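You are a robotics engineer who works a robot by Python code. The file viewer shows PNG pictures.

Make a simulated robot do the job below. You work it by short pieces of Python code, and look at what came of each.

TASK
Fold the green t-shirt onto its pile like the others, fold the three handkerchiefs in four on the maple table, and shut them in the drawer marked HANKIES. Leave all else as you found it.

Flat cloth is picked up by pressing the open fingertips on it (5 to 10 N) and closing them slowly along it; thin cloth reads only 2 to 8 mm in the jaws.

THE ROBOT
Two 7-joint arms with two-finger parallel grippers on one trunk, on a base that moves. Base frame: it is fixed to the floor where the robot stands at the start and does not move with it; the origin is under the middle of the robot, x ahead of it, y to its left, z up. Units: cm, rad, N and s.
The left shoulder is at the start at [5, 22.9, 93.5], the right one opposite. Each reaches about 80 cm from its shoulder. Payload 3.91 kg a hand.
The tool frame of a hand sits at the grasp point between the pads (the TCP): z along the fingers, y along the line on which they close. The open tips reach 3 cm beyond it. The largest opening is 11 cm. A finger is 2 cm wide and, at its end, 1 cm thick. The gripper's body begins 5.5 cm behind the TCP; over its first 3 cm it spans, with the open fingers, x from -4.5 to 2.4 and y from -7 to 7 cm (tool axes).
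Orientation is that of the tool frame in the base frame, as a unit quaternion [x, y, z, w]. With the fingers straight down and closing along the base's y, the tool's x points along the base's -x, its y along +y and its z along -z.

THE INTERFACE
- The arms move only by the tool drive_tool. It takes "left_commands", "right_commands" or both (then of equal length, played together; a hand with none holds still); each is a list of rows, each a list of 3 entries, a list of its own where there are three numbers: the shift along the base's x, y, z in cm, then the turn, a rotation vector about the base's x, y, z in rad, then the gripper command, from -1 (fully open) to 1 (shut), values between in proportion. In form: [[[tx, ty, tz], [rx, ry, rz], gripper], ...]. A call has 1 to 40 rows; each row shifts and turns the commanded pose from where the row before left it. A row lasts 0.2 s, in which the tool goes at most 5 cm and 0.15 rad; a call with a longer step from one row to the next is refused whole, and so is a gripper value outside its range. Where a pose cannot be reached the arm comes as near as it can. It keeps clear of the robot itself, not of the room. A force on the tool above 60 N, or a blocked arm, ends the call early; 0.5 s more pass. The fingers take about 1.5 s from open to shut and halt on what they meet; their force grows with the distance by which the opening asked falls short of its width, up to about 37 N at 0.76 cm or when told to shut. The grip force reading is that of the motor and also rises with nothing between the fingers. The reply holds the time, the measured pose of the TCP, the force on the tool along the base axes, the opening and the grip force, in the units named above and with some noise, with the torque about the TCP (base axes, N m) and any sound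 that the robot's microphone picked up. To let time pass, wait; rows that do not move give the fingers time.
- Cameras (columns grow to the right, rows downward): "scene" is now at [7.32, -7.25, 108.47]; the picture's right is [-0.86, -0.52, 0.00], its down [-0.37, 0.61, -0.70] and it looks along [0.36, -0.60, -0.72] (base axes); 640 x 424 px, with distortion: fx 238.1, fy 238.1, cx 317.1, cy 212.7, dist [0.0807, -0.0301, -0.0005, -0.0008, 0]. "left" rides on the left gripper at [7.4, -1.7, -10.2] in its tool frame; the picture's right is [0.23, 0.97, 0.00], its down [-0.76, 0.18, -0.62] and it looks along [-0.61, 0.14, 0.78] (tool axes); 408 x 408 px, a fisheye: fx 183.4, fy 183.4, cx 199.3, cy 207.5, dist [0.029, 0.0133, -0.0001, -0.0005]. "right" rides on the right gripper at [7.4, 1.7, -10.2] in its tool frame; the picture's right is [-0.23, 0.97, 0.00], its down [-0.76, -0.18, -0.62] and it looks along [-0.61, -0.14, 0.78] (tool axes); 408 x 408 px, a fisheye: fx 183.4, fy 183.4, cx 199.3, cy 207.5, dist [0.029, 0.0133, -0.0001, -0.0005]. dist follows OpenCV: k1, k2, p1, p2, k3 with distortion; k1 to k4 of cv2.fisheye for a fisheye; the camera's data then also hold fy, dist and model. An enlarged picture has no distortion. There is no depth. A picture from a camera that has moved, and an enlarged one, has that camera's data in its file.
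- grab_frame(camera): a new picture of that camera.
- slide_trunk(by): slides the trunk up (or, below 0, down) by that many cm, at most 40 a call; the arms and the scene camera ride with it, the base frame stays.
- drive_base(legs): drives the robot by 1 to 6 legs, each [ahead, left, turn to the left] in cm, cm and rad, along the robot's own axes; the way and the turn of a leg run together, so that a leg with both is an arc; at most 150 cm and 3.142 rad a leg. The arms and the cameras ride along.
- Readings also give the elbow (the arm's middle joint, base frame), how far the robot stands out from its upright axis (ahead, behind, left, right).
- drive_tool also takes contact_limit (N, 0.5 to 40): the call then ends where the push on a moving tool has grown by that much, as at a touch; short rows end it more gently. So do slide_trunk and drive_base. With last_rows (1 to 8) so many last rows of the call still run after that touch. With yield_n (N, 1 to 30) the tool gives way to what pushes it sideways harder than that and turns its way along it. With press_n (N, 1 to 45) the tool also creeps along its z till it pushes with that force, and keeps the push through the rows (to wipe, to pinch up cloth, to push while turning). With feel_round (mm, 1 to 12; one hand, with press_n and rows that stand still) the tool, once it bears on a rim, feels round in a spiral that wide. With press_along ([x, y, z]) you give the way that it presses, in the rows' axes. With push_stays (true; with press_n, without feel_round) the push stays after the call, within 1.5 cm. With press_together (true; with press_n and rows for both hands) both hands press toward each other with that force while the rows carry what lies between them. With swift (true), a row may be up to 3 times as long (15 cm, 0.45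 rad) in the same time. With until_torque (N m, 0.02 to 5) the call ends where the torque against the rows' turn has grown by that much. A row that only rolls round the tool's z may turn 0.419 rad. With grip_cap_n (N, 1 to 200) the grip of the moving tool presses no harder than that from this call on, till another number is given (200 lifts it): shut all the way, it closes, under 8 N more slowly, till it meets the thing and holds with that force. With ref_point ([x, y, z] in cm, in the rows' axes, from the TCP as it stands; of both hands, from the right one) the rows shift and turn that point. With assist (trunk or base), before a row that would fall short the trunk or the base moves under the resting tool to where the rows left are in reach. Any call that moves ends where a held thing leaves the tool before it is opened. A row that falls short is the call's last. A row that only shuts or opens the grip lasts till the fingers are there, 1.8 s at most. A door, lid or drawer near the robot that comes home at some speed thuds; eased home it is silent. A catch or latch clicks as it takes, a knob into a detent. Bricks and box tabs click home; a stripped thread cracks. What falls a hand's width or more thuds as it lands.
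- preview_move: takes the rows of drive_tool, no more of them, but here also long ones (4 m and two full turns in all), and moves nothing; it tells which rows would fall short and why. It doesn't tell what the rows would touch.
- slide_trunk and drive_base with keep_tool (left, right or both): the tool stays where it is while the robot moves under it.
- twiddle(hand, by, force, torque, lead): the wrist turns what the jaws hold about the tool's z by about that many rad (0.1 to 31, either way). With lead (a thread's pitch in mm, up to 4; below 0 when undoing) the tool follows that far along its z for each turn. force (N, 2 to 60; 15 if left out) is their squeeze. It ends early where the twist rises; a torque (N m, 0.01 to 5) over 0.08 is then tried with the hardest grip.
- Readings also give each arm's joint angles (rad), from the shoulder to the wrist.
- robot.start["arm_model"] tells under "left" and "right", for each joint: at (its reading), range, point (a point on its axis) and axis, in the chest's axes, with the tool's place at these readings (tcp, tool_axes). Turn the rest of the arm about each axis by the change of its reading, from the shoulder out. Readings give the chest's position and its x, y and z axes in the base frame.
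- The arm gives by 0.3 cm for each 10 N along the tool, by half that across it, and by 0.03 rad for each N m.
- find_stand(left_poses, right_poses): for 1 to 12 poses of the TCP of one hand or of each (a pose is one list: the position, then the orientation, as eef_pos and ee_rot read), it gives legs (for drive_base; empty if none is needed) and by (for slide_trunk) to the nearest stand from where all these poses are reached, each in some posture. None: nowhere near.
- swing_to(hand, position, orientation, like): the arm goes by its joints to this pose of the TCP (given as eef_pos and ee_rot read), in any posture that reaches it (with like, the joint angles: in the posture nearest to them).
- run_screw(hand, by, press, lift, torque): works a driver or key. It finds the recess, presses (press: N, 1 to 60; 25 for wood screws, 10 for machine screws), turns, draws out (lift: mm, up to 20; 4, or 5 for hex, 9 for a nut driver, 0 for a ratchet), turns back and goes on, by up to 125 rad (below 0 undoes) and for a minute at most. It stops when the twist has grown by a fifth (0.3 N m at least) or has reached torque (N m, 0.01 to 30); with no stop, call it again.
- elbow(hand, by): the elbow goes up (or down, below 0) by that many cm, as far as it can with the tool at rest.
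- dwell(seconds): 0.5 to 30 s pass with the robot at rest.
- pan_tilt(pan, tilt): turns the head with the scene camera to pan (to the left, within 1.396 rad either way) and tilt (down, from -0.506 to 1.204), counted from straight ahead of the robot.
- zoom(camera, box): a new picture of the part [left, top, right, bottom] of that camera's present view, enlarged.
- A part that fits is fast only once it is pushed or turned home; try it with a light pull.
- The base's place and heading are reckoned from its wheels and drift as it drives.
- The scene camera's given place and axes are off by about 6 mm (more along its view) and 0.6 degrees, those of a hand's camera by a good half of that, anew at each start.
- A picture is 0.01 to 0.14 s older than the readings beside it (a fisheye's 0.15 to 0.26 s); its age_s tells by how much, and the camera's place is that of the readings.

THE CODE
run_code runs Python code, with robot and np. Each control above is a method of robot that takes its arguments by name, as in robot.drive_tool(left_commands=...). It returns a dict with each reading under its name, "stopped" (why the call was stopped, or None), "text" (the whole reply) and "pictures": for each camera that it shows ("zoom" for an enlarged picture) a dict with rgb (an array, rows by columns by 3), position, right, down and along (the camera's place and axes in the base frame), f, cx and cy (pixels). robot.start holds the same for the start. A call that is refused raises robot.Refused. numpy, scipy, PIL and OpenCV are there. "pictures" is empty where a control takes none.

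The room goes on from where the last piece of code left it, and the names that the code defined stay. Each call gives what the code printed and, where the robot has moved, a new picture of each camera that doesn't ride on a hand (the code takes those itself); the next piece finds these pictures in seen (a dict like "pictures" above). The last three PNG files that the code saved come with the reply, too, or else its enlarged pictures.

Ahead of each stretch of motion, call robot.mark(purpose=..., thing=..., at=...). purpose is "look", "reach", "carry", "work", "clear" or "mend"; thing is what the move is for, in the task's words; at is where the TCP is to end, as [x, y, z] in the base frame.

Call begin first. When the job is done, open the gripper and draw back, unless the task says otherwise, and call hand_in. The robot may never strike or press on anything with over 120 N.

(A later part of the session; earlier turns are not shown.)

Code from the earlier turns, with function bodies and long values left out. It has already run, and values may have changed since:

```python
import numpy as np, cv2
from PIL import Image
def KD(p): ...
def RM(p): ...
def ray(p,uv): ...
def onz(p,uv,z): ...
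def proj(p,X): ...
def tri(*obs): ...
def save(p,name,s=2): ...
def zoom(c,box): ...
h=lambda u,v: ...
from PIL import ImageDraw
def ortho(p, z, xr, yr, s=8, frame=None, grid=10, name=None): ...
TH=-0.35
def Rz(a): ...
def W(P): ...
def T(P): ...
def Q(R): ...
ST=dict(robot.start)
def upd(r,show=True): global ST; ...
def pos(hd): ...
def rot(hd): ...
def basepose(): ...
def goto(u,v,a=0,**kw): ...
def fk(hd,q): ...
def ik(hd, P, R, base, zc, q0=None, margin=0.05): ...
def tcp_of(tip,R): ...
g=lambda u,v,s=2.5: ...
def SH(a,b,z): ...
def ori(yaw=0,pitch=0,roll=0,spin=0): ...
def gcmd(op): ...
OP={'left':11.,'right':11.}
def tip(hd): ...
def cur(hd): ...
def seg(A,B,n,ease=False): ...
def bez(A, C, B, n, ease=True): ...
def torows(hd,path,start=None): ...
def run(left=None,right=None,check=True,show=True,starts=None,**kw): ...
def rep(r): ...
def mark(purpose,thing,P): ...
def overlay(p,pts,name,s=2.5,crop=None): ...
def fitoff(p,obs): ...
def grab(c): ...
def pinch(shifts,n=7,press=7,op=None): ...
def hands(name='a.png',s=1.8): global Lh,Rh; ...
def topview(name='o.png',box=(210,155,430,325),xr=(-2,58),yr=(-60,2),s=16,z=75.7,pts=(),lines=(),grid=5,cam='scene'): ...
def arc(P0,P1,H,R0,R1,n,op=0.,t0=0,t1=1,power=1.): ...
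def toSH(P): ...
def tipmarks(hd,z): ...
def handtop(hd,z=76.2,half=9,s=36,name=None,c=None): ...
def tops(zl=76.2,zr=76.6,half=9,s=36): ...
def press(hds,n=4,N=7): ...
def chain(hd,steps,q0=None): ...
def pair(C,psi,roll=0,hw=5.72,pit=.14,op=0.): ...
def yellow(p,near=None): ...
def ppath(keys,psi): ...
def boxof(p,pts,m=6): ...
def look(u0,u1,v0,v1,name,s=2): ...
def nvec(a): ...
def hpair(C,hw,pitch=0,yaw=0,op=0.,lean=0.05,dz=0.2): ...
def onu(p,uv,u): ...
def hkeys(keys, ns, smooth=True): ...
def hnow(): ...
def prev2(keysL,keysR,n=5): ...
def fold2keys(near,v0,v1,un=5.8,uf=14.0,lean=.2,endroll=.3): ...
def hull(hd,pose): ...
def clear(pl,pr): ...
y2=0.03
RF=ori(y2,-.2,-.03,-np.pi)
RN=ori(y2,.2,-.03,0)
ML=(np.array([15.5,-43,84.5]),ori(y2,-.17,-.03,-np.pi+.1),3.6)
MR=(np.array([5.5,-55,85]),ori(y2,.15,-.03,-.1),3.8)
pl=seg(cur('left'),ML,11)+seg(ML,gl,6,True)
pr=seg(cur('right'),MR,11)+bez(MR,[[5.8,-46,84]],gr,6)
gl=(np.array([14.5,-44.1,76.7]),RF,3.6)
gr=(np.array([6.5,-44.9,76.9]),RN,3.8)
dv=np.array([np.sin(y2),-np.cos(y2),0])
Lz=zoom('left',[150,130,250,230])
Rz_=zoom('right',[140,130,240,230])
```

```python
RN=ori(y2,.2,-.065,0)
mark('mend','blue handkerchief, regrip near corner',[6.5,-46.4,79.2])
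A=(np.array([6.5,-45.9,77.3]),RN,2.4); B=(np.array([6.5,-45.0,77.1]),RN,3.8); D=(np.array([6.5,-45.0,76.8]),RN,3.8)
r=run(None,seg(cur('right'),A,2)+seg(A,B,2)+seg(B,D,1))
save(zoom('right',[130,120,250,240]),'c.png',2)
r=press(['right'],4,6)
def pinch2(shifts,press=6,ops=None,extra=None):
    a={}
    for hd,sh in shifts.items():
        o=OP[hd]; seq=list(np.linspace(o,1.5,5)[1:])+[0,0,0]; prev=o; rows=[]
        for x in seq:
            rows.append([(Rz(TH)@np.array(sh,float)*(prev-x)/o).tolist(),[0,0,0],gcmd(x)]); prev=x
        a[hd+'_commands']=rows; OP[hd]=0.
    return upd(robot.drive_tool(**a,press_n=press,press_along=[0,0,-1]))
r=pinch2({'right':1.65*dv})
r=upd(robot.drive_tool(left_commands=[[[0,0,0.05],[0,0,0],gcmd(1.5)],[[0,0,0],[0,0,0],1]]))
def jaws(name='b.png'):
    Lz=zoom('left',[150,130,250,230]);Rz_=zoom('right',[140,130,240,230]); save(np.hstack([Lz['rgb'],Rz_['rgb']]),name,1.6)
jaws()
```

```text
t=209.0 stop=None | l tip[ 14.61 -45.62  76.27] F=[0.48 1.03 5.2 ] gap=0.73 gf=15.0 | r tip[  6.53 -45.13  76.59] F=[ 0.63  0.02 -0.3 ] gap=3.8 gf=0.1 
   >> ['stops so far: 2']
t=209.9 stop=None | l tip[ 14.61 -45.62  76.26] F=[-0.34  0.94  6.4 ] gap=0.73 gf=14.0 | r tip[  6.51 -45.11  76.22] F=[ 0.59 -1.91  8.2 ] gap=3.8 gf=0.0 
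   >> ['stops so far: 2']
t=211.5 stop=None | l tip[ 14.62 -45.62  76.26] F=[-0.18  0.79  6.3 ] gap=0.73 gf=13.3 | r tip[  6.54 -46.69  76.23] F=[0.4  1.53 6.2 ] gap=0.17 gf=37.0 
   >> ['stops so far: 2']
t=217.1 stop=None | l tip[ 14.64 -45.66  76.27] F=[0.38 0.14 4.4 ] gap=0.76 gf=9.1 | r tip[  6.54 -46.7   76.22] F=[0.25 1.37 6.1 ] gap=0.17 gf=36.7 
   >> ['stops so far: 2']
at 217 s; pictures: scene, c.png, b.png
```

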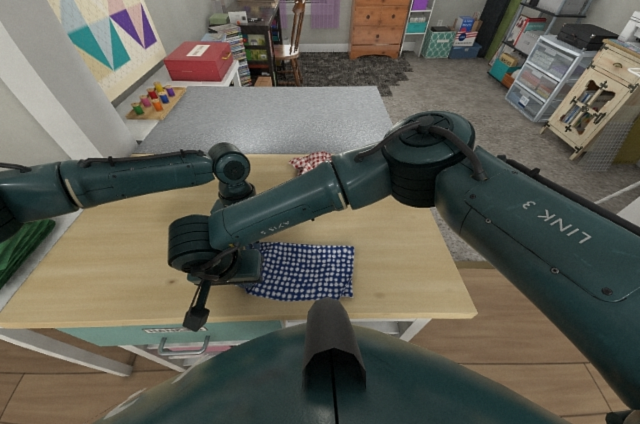

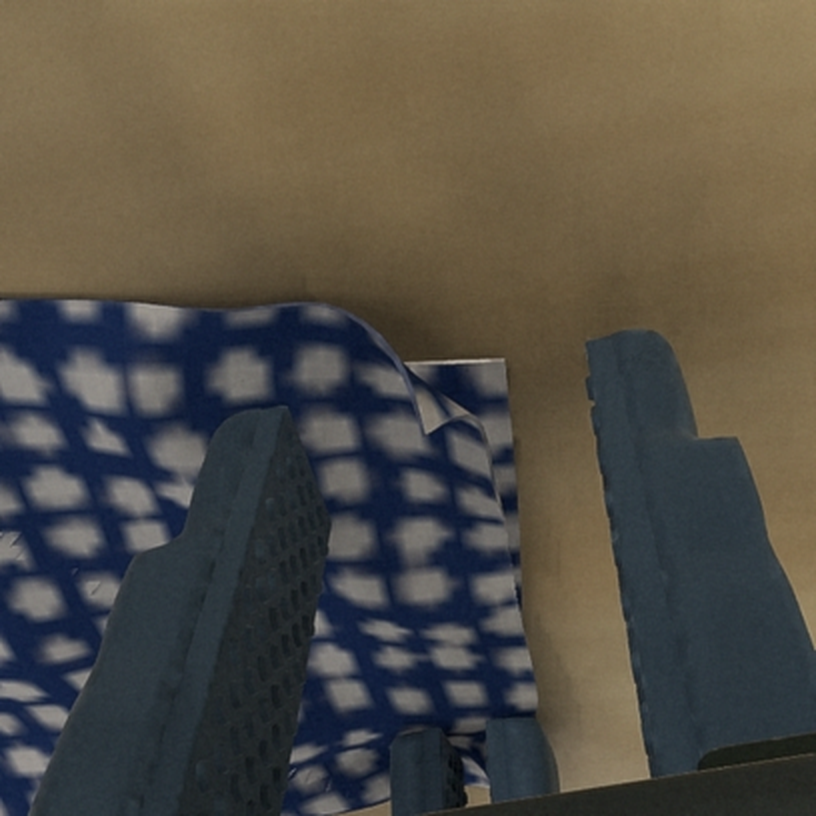

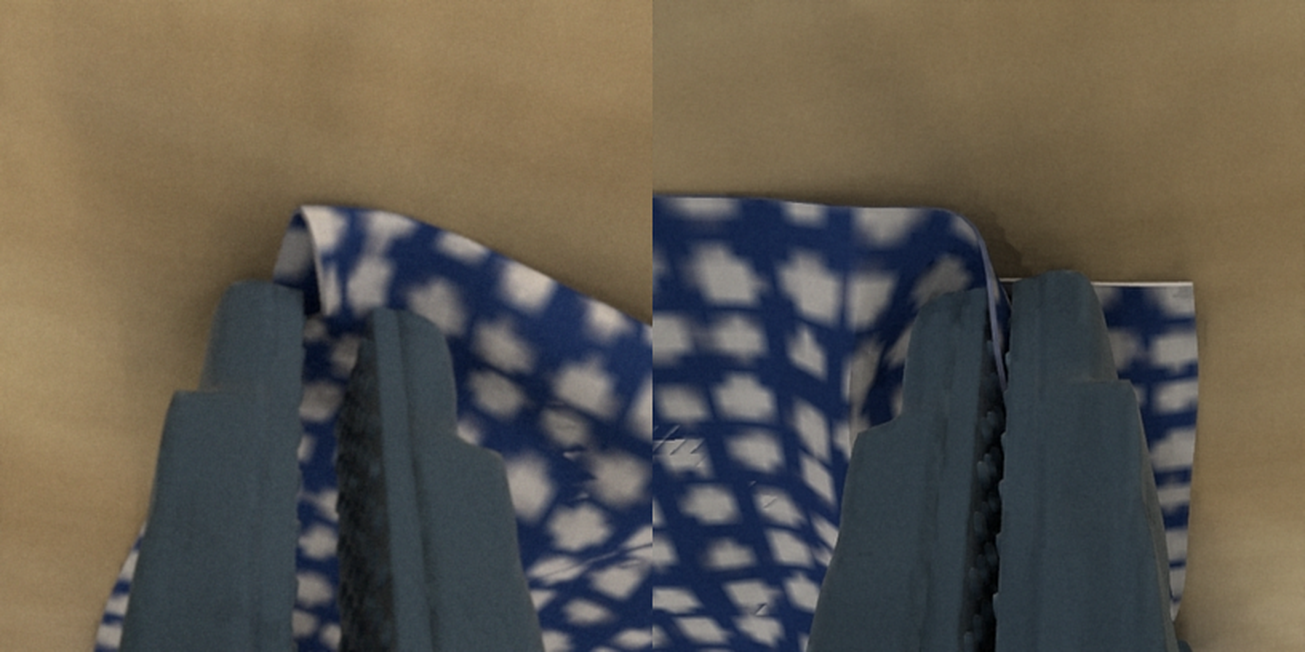

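```python
RF=ori(y2,-.2,0,-np.pi); RN=ori(y2,.2,0,0)
mark('mend','blue handkerchief, regrip left corners',[6.6,-48,80.3])
A=(np.array([14.55,-44.8,76.9]),RF,2.6); B=(np.array([6.55,-45.6,76.9]),RN,2.6)
A2=(np.array([14.5,-46.0,78.2]),RF,3.6); B2=(np.array([6.6,-46.6,78.2]),RN,3.6)
r=run(seg(cur('left'),A,3)+seg(A,A2,3),seg(cur('right'),B,3)+seg(B,B2,3))
def handtopz(hd,z,half=6,s=52,name='o.png'):
    c=tip(hd); p=grab(hd); pts=[[c[0]+a,c[1]+b,z] for a in(-half,half) for b in(-half,half)]
    uv=proj(p,W(np.array(pts))); m=uv.mean(0); w=max(np.ptp(uv[:,0]),np.ptp(uv[:,1]))/2
    Z=dict(zoom(hd,[max(0,int(m[0]-w)),max(0,int(m[1]-w)),min(407,int(m[0]+w)),min(407,int(m[1]+w))]))
    k=Z['f']/183.4
    if hd=='left': Z['cx']+=3*k;Z['cy']+=2.5*k
    else: Z['cx']-=5*k;Z['cy']-=2*k
    xr=(c[0]-half,c[0]+half); yr=(c[1]-half,c[1]+half)
    ortho(Z,z,xr,yr,s,frame=W,name=name,grid=2)
    I=Image.open(name); d=ImageDraw.Draw(I)
    for v in tipmarks(hd,z):
        x,y=(yr[1]-v[1])*s,(xr[1]-v[0])*s; d.ellipse([x-3,y-3,x+3,y+3],outline=(255,0,0),width=2)
    return np.array(I)
def topz(zl=76.1,zr=76.3,half=6,s=52):
    a=handtopz('left',zl,half,s); b=handtopz('right',zr,half,s); n=min(len(a),len(b)); Image.fromarray(np.hstack([a[:n],b[:n]])).save('o.png')
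topz(); jaws()
```

```text
t=218.7 stop=None | l tip[ 14.43 -46.03  78.01] F=[ 0.22 -0.03 -0.2 ] gap=3.56 gf=0.1 | r tip[  6.64 -46.7   77.93] F=[ 0.34  0.23 -0.6 ] gap=3.6 gf=0.1 
   >> ['stops so far: 2']
at 219 s; pictures: scene, o.png, b.png
```

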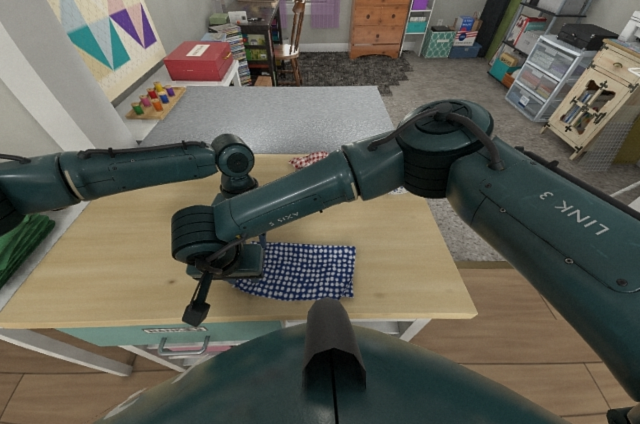

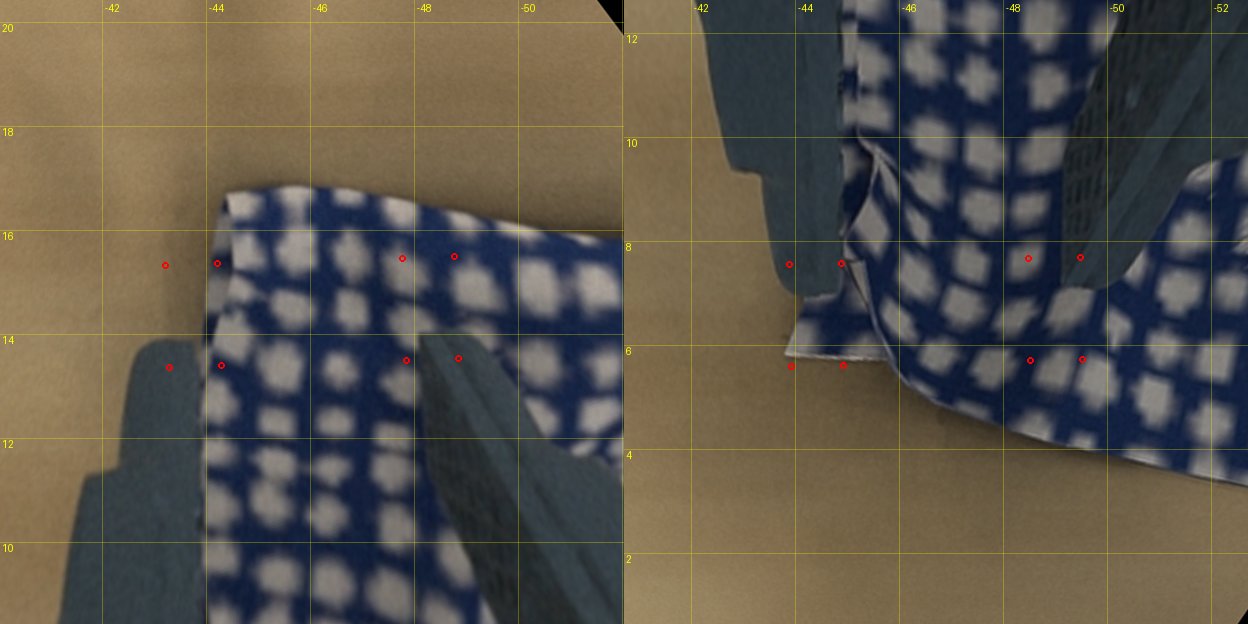

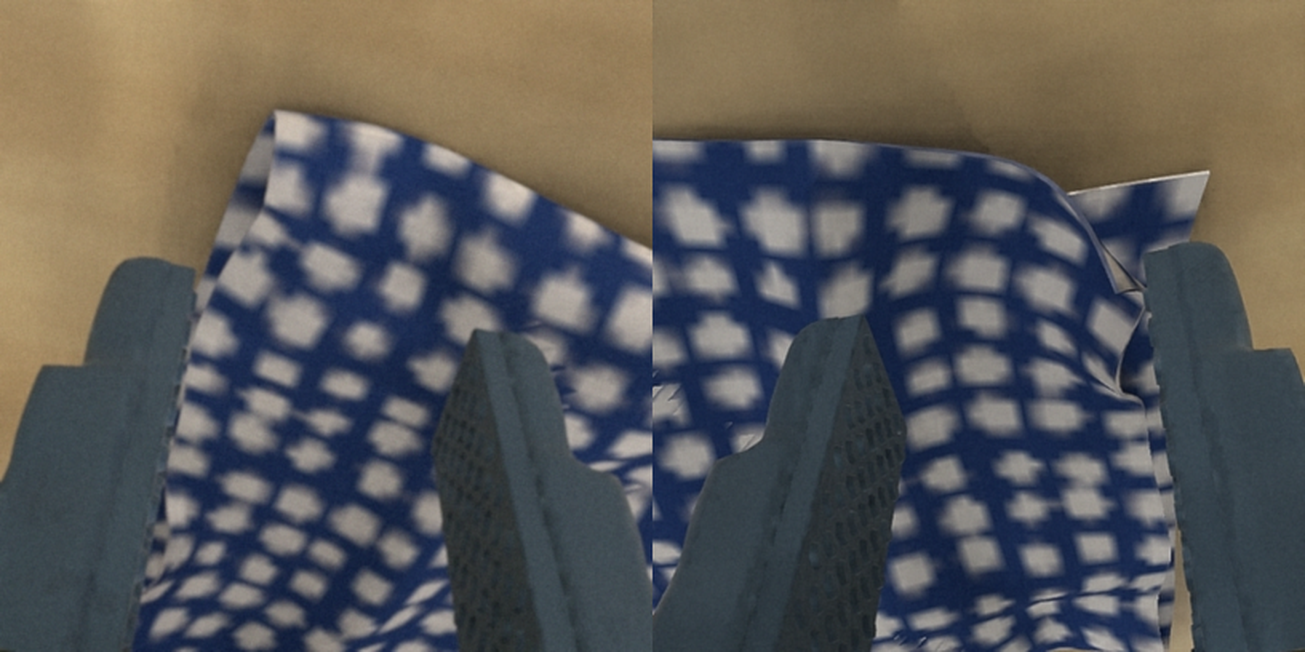

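```python
A=(np.array([14.9,-47.6,77.6]),RF,3.6); B=(np.array([7.4,-48.5,77.7]),RN,3.6)
A2=(np.array([14.9,-47.0,76.7]),RF,3.6); B2=(np.array([7.4,-47.5,76.8]),RN,3.6)
RF=ori(y2,-.23,0,-np.pi); RN=ori(y2,.23,0,0); A=(A[0],RF,3.6);A2=(A2[0],RF,3.6);B=(B[0],RN,3.6);B2=(B2[0],RN,3.6)
pl=seg(cur('left'),A,2)+seg(A,A2,2); pr=seg(cur('right'),B,2)+seg(B,B2,2); print(clear(pl,pr))
r=run(pl,pr)
r=press(['left','right'],4,8); jaws('c.png')
r=pinch2({'left':1.55*dv,'right':1.55*dv},press=8); jaws()
```

```text
[2.5, 2.7, 2.7, 2.6]
t=220.0 stop=None | l tip[ 14.93 -46.94  76.71] F=[ 0.16 -0.15 -0.1 ] gap=3.56 gf=0.1 | r tip[  7.38 -47.46  76.79] F=[ 0.5   0.39 -0.1 ] gap=3.6 gf=0.1 
   >> ['stops so far: 2']
t=221.1 stop=None | l tip[ 14.95 -46.91  76.29] F=[-1.05  1.43  8.8 ] gap=3.56 gf=0.5 | r tip[  7.39 -47.43  76.29] F=[ 1.17 -1.17  9.7 ] gap=3.6 gf=0.2 
   >> ['stops so far: 2']
t=222.9 stop=None | l tip[ 14.97 -48.45  76.31] F=[-0.66  2.1   8.3 ] gap=0.63 gf=6.8 | r tip[  7.4  -48.98  76.32] F=[1.47 0.64 8.9 ] gap=0.17 gf=36.4 
   >> ['stops so far: 2']
at 223 s; pictures: scene, c.png, b.png
```

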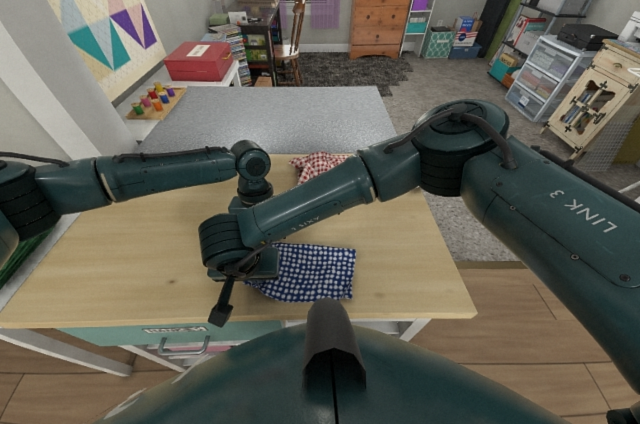

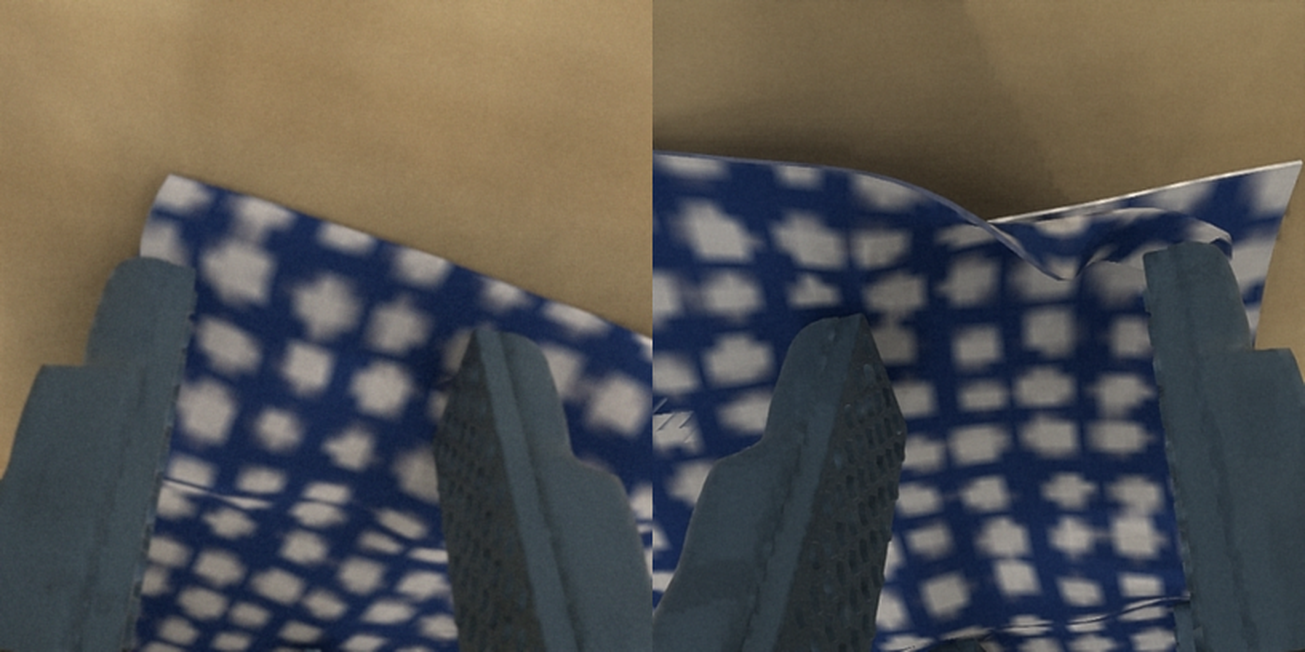

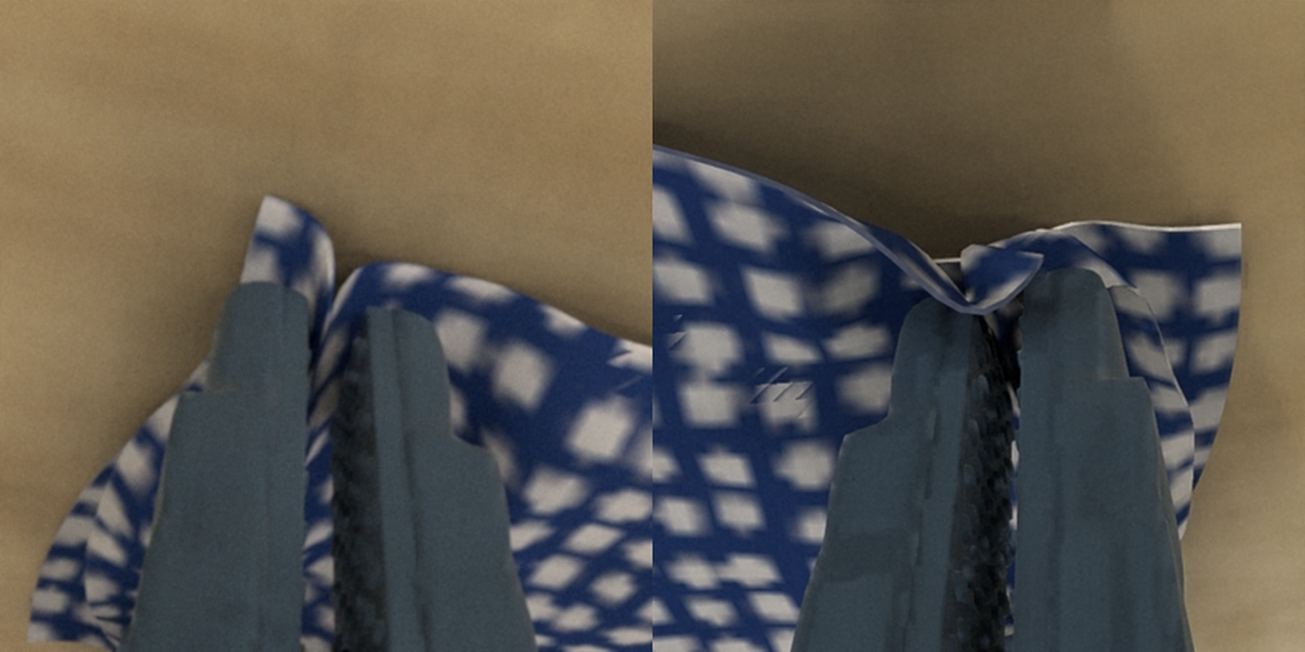

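```python
A=(tip('left')+[0,-0.8,4.3],RF,0.); B=(tip('right')+[0,-0.8,4.3],RN,0.)
mark('work','blue handkerchief, fold in four',B[0]+[0,0,3])
r=run(seg(cur('left'),A,4),seg(cur('right'),B,4)); hands(); jaws(); save(zoom('scene',[200,210,380,320]),'c.png')
```

```text
t=224.1 stop=None | l tip[ 14.98 -49.28  80.32] F=[ 0.35 -0.09 -0.4 ] gap=0.23 gf=37.6 | r tip[  7.45 -49.85  80.23] F=[ 0.62  0.33 -0.5 ] gap=0.17 gf=36.8 
   >> ['stops so far: 2']
at 224 s; pictures: scene, a.png, b.png, c.png
```

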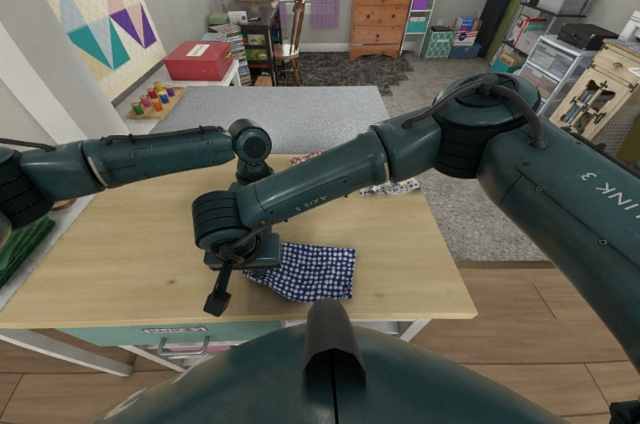

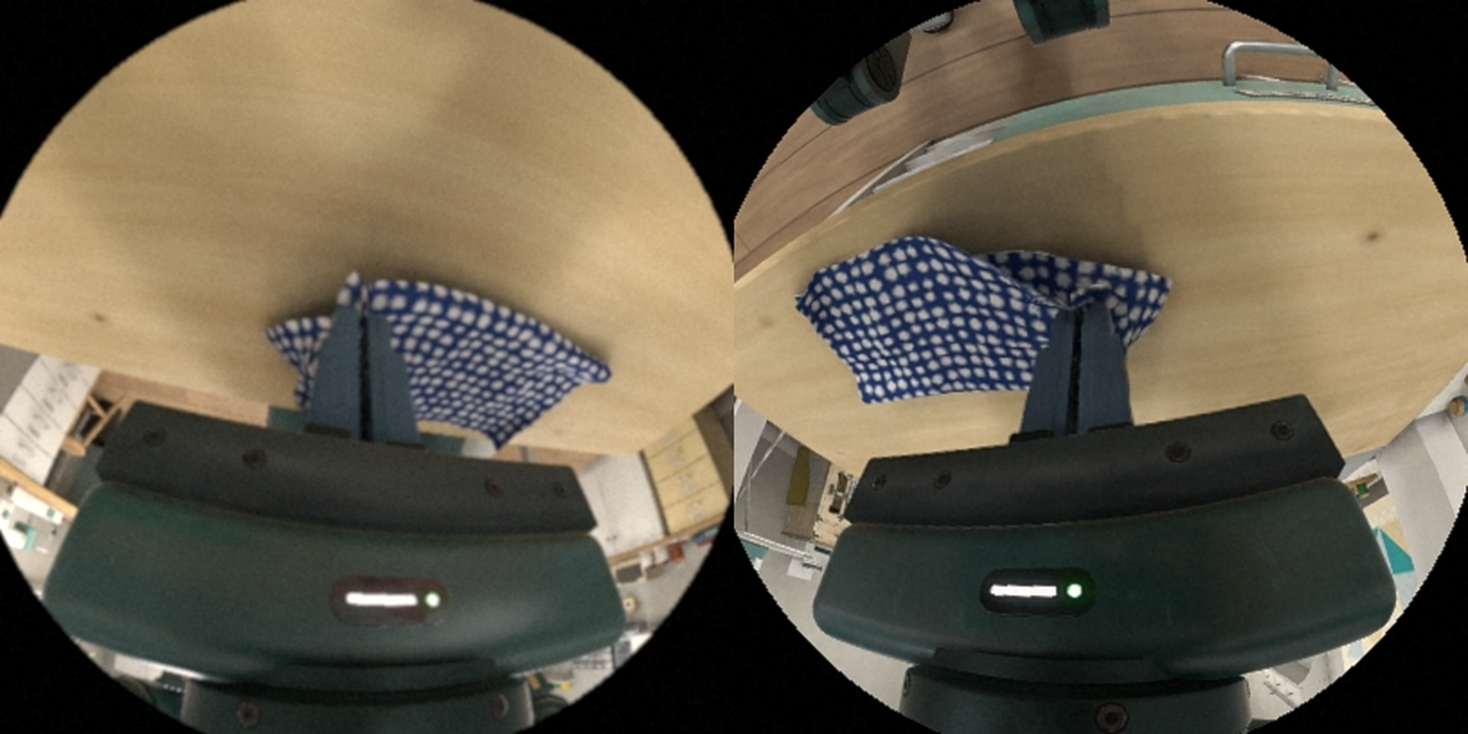

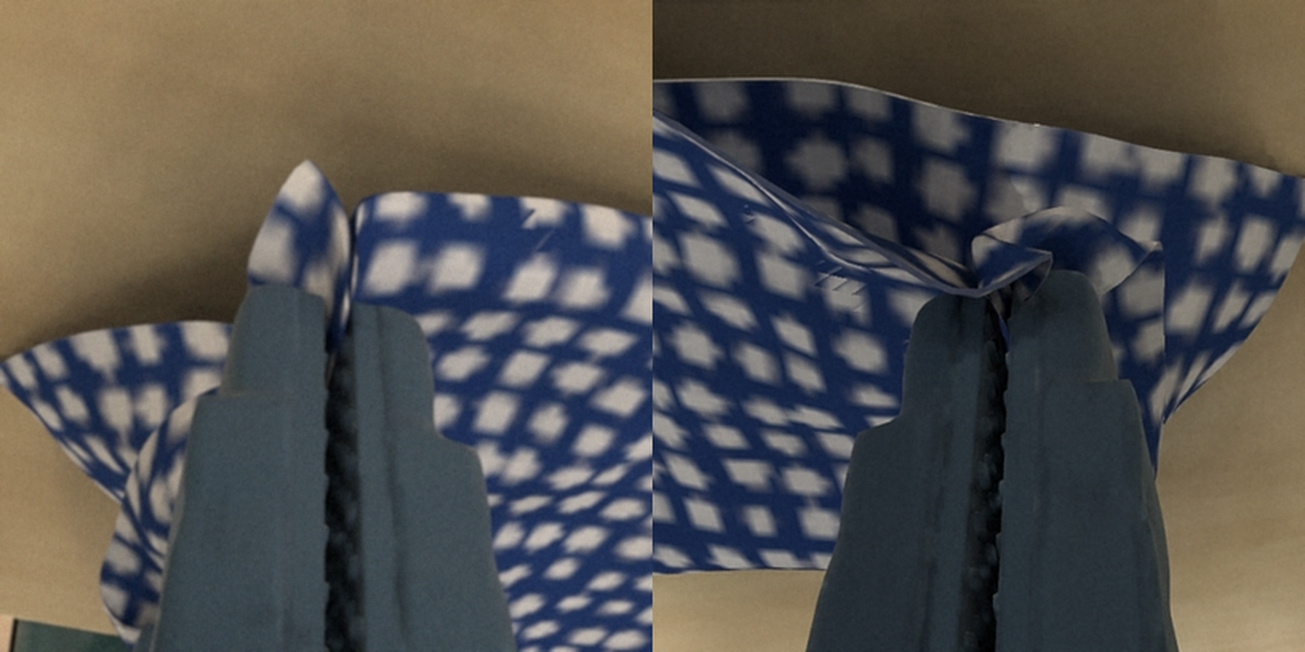

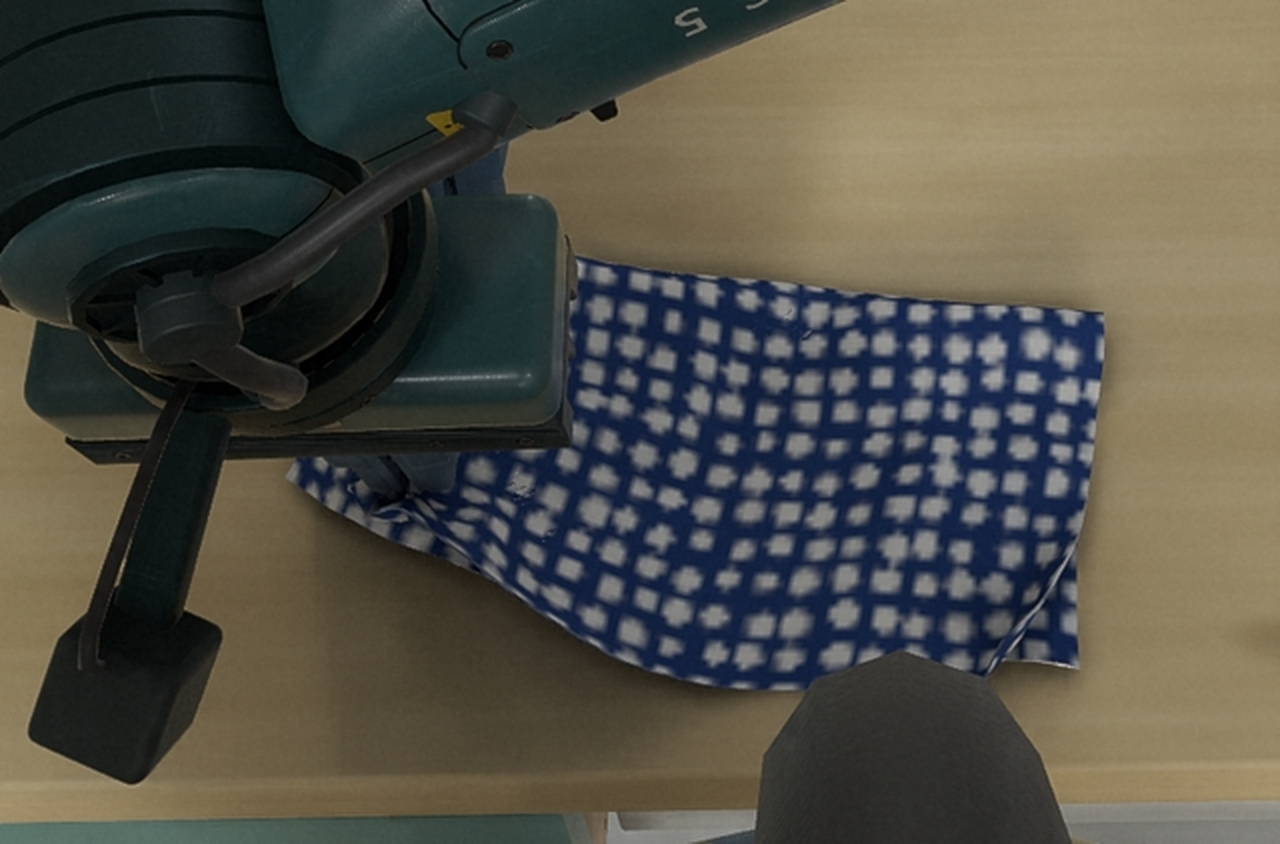

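```python
a=handtopz('right',76.1,11,40); Image.fromarray(a).save('a.png')
p=grab('right'); ortho(p,76.1,(-2,20),(-74,-40),30,frame=W,name='b.png',grid=2)
Z=topview(z=76.2,box=(200,190,420,330),xr=(-2,24),yr=(-76,-38),s=26,grid=2)
```

```text
at 224 s; pictures: a.png, b.png, o.png
```

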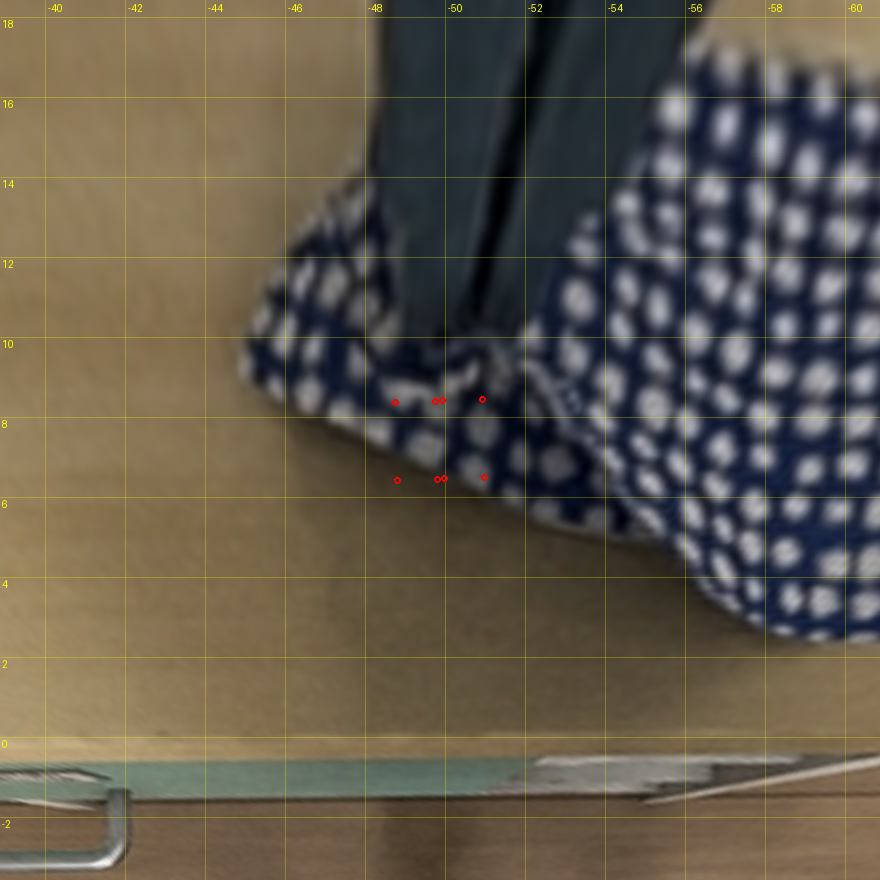

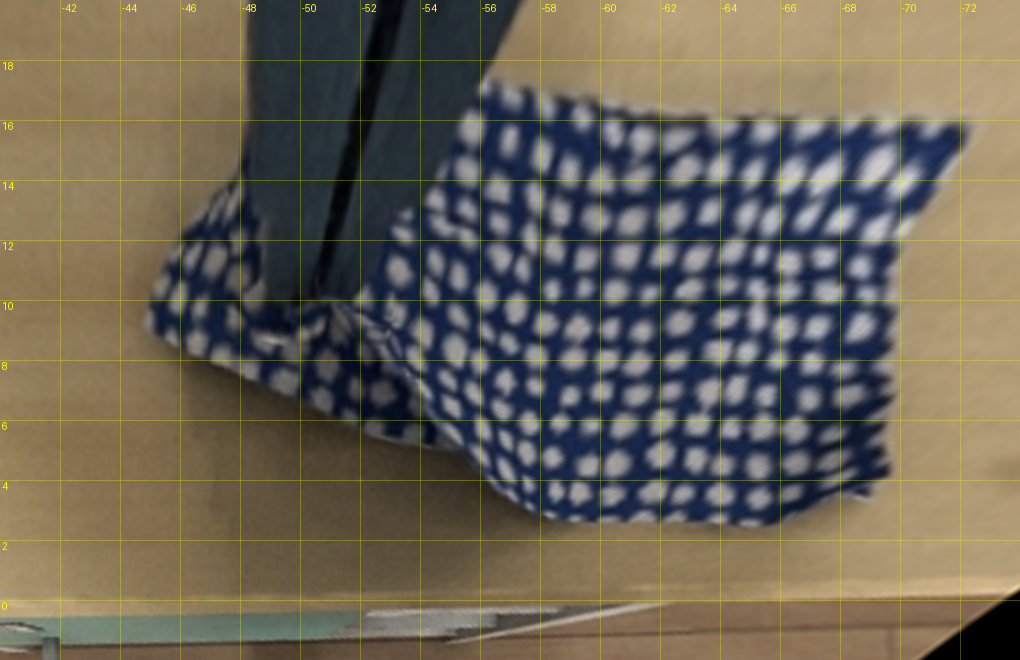

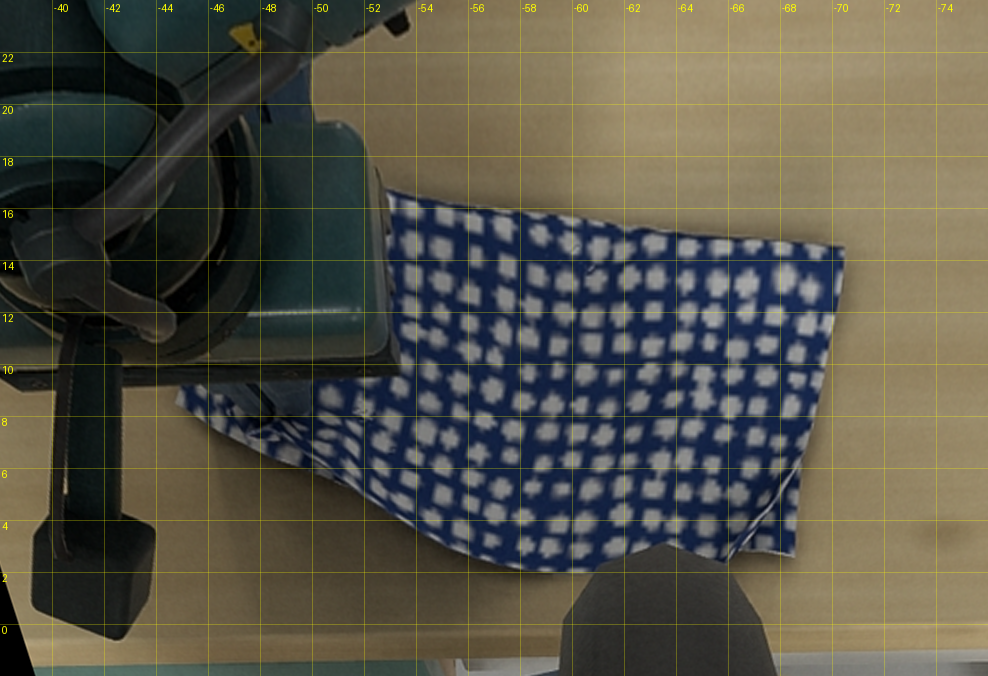

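```python
RF2=ori(0,-.42,0,-np.pi); RN2=ori(0,0.03,0,0)
A=(np.array([15.0,-47.2,77.0]),RF2,0.); B=(np.array([7.4,-47.8,78.3]),RN2,0.)
pl=bez(cur('left'),[[15,-47.8,79]],A,6); pr=bez(cur('right'),[[7.4,-48.3,79.5]],B,6); print(clear(pl,pr))
mark('mend','blue handkerchief, lay the left end down again',B[0]+[0,0,3])
r=run(pl,pr)
p=grab('right'); ortho(p,76.1,(-2,20),(-74,-40),30,frame=W,name='b.png',grid=2)
jaws('a.png')
Z=topview(z=76.2,box=(200,190,420,330),xr=(-2,24),yr=(-76,-38),s=26,grid=2)
```

```text
[2.6, 2.6, 2.7, 2.7, 2.8, 2.8]
t=225.8 stop=None | l tip[ 14.99 -47.23  77.11] F=[ 0.45 -0.37  1.8 ] gap=0.23 gf=37.0 | r tip[  7.34 -47.72  78.35] F=[0.24 0.51 0.1 ] gap=0.17 gf=36.9 
   >> ['stops so far: 2']
at 226 s; pictures: scene, b.png, a.png, o.png
```

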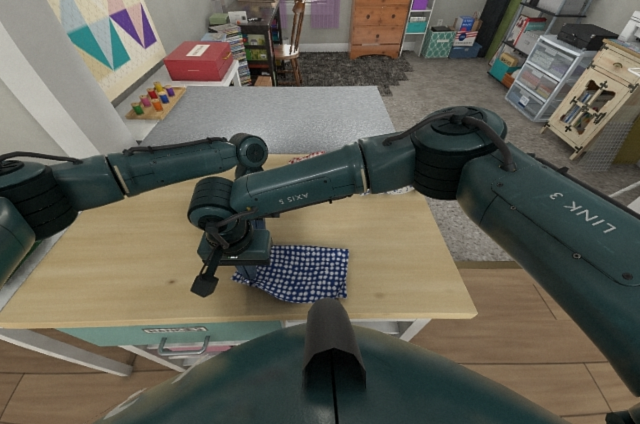

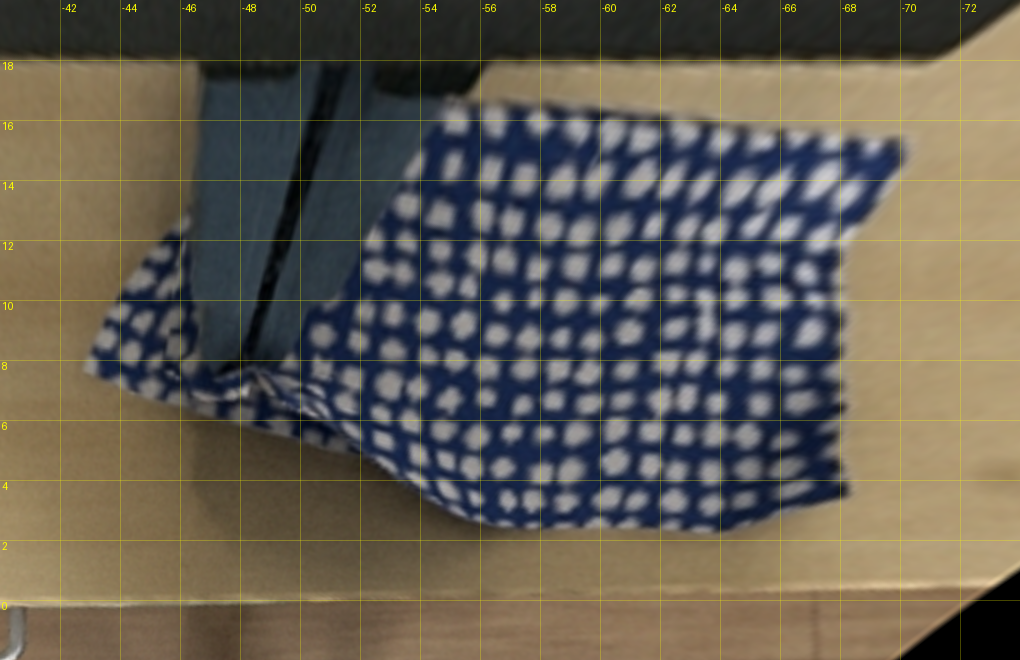

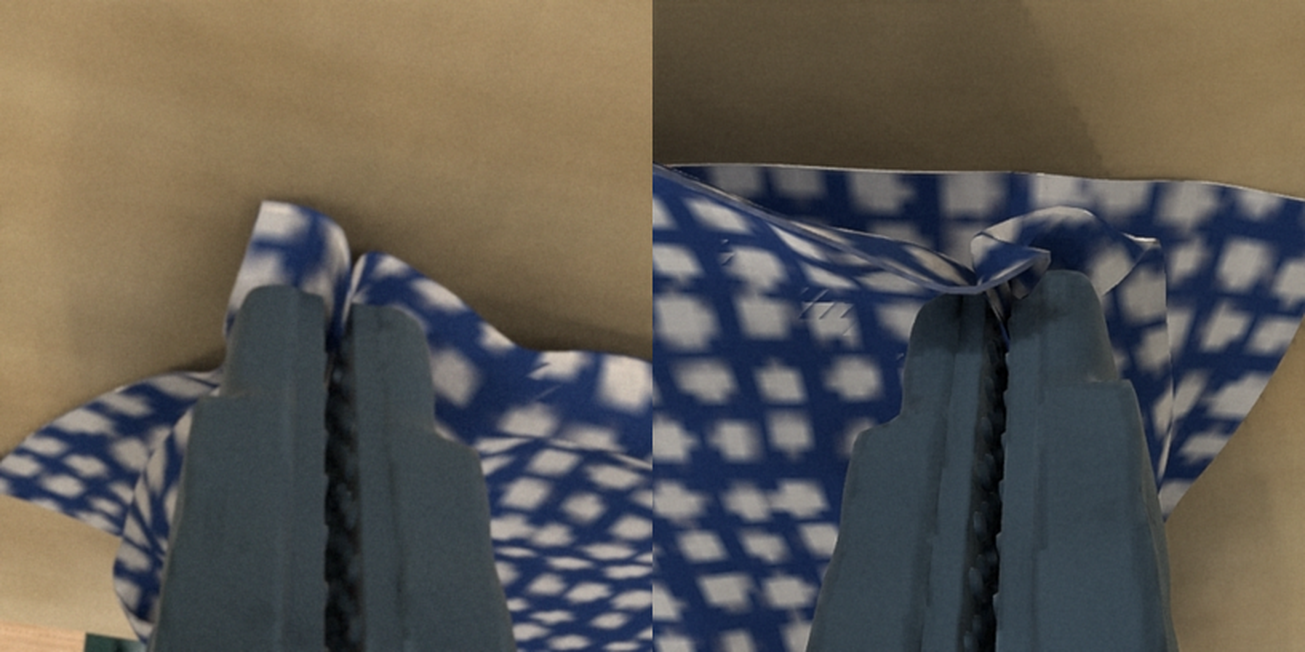

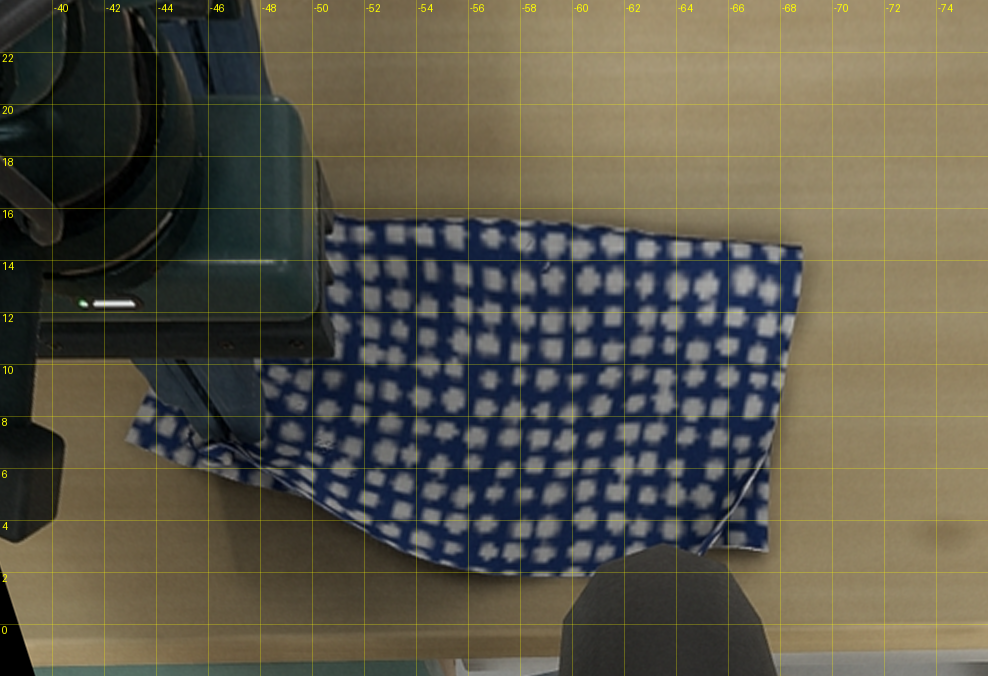

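```python
print(tip('left'),tip('right'),OP)
print([k for k in ST.keys()])
```

```text
[ 14.99 -47.23  77.11] [  7.34 -47.72  78.35] {'left': 0.0, 'right': 0.0}
['stopped', 'text', 'time', 'left_eef_pos', 'left_ee_rot', 'left_contact_force', 'left_wrist_torque', 'left_finger_gap', 'left_grip_force', 'left_joint angles', 'left_elbow', 'right_eef_pos', 'right_ee_rot', 'right_contact_force', 'right_wrist_torque', 'right_finger_gap', 'right_grip_force', 'right_joint angles', 'right_elbow', 'trunk travel left (down, up)', 'robot x, y, heading', 'stands out', 'chest position', 'chest axes', 'head pan, tilt', 'pictures', 'arm_model', "left joints allow a turn about the tool's z of", 'stops so far', 'stopped in leg 1', "right joints allow a turn about the tool's z of", 'left_mean force', 'right_mean force']
at 226 s; pictures: none, as the robot has not moved
```

```python
hands('a.png'); 
look(-3,25,-75,-35,'c.png')
```

```text
at 226 s; pictures: a.png, c.png
```

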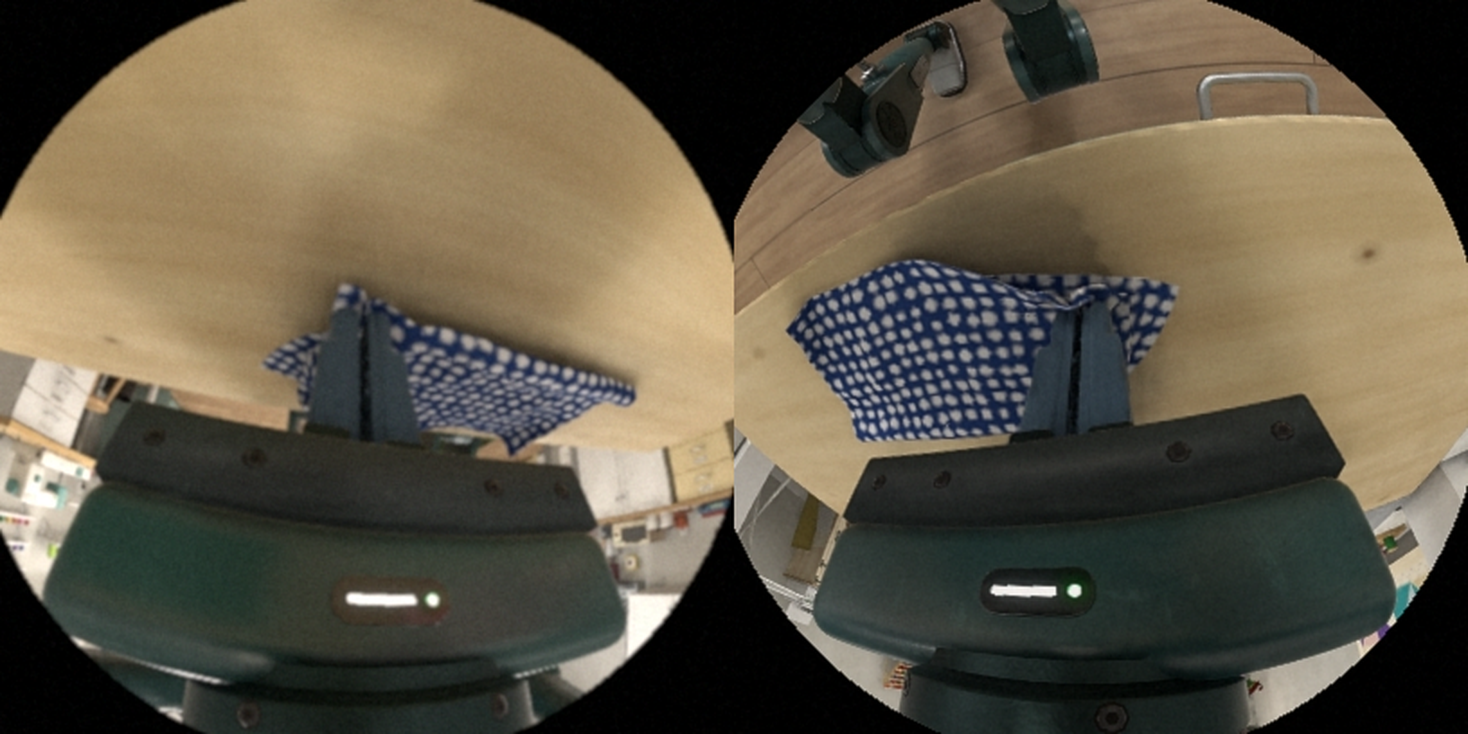

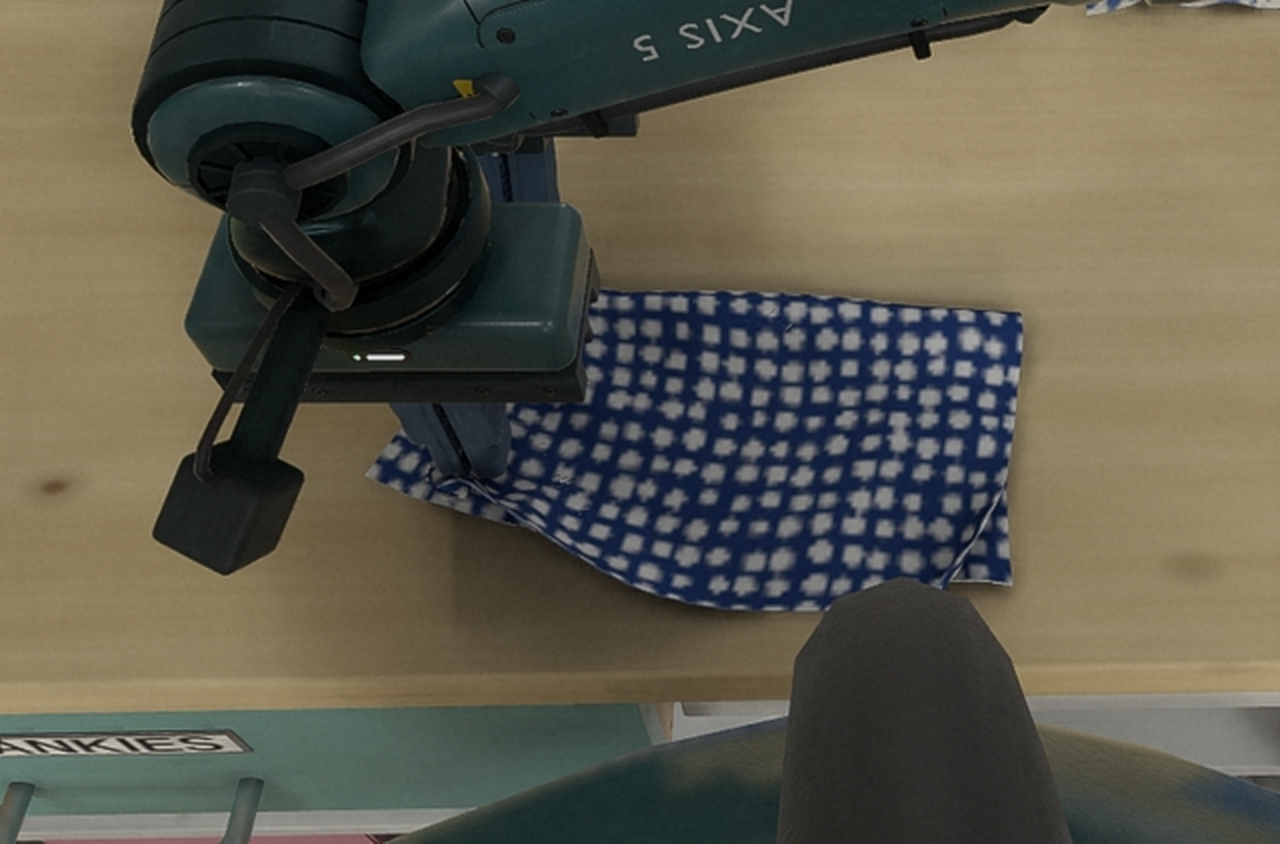

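```python
a=handtopz('right',76.2,8,50,'o.png')
Z=zoom('right',[110,110,270,270]); save(Z,'b.png',2)
for u in (8,8.7,9.3):
    print(u,clear([cur('left')],[(np.array([u,-47.3,76.2]),RN2,4.4)]))
print(ST['left_contact_force'],ST['right_contact_force'])
```

```text
8 [2.4]
8.7 [1.9]
9.3 [1.4]
[0.3, -0.5, 1.8] [0.4, 0.4, 0.1]
at 226 s; pictures: o.png, b.png
```

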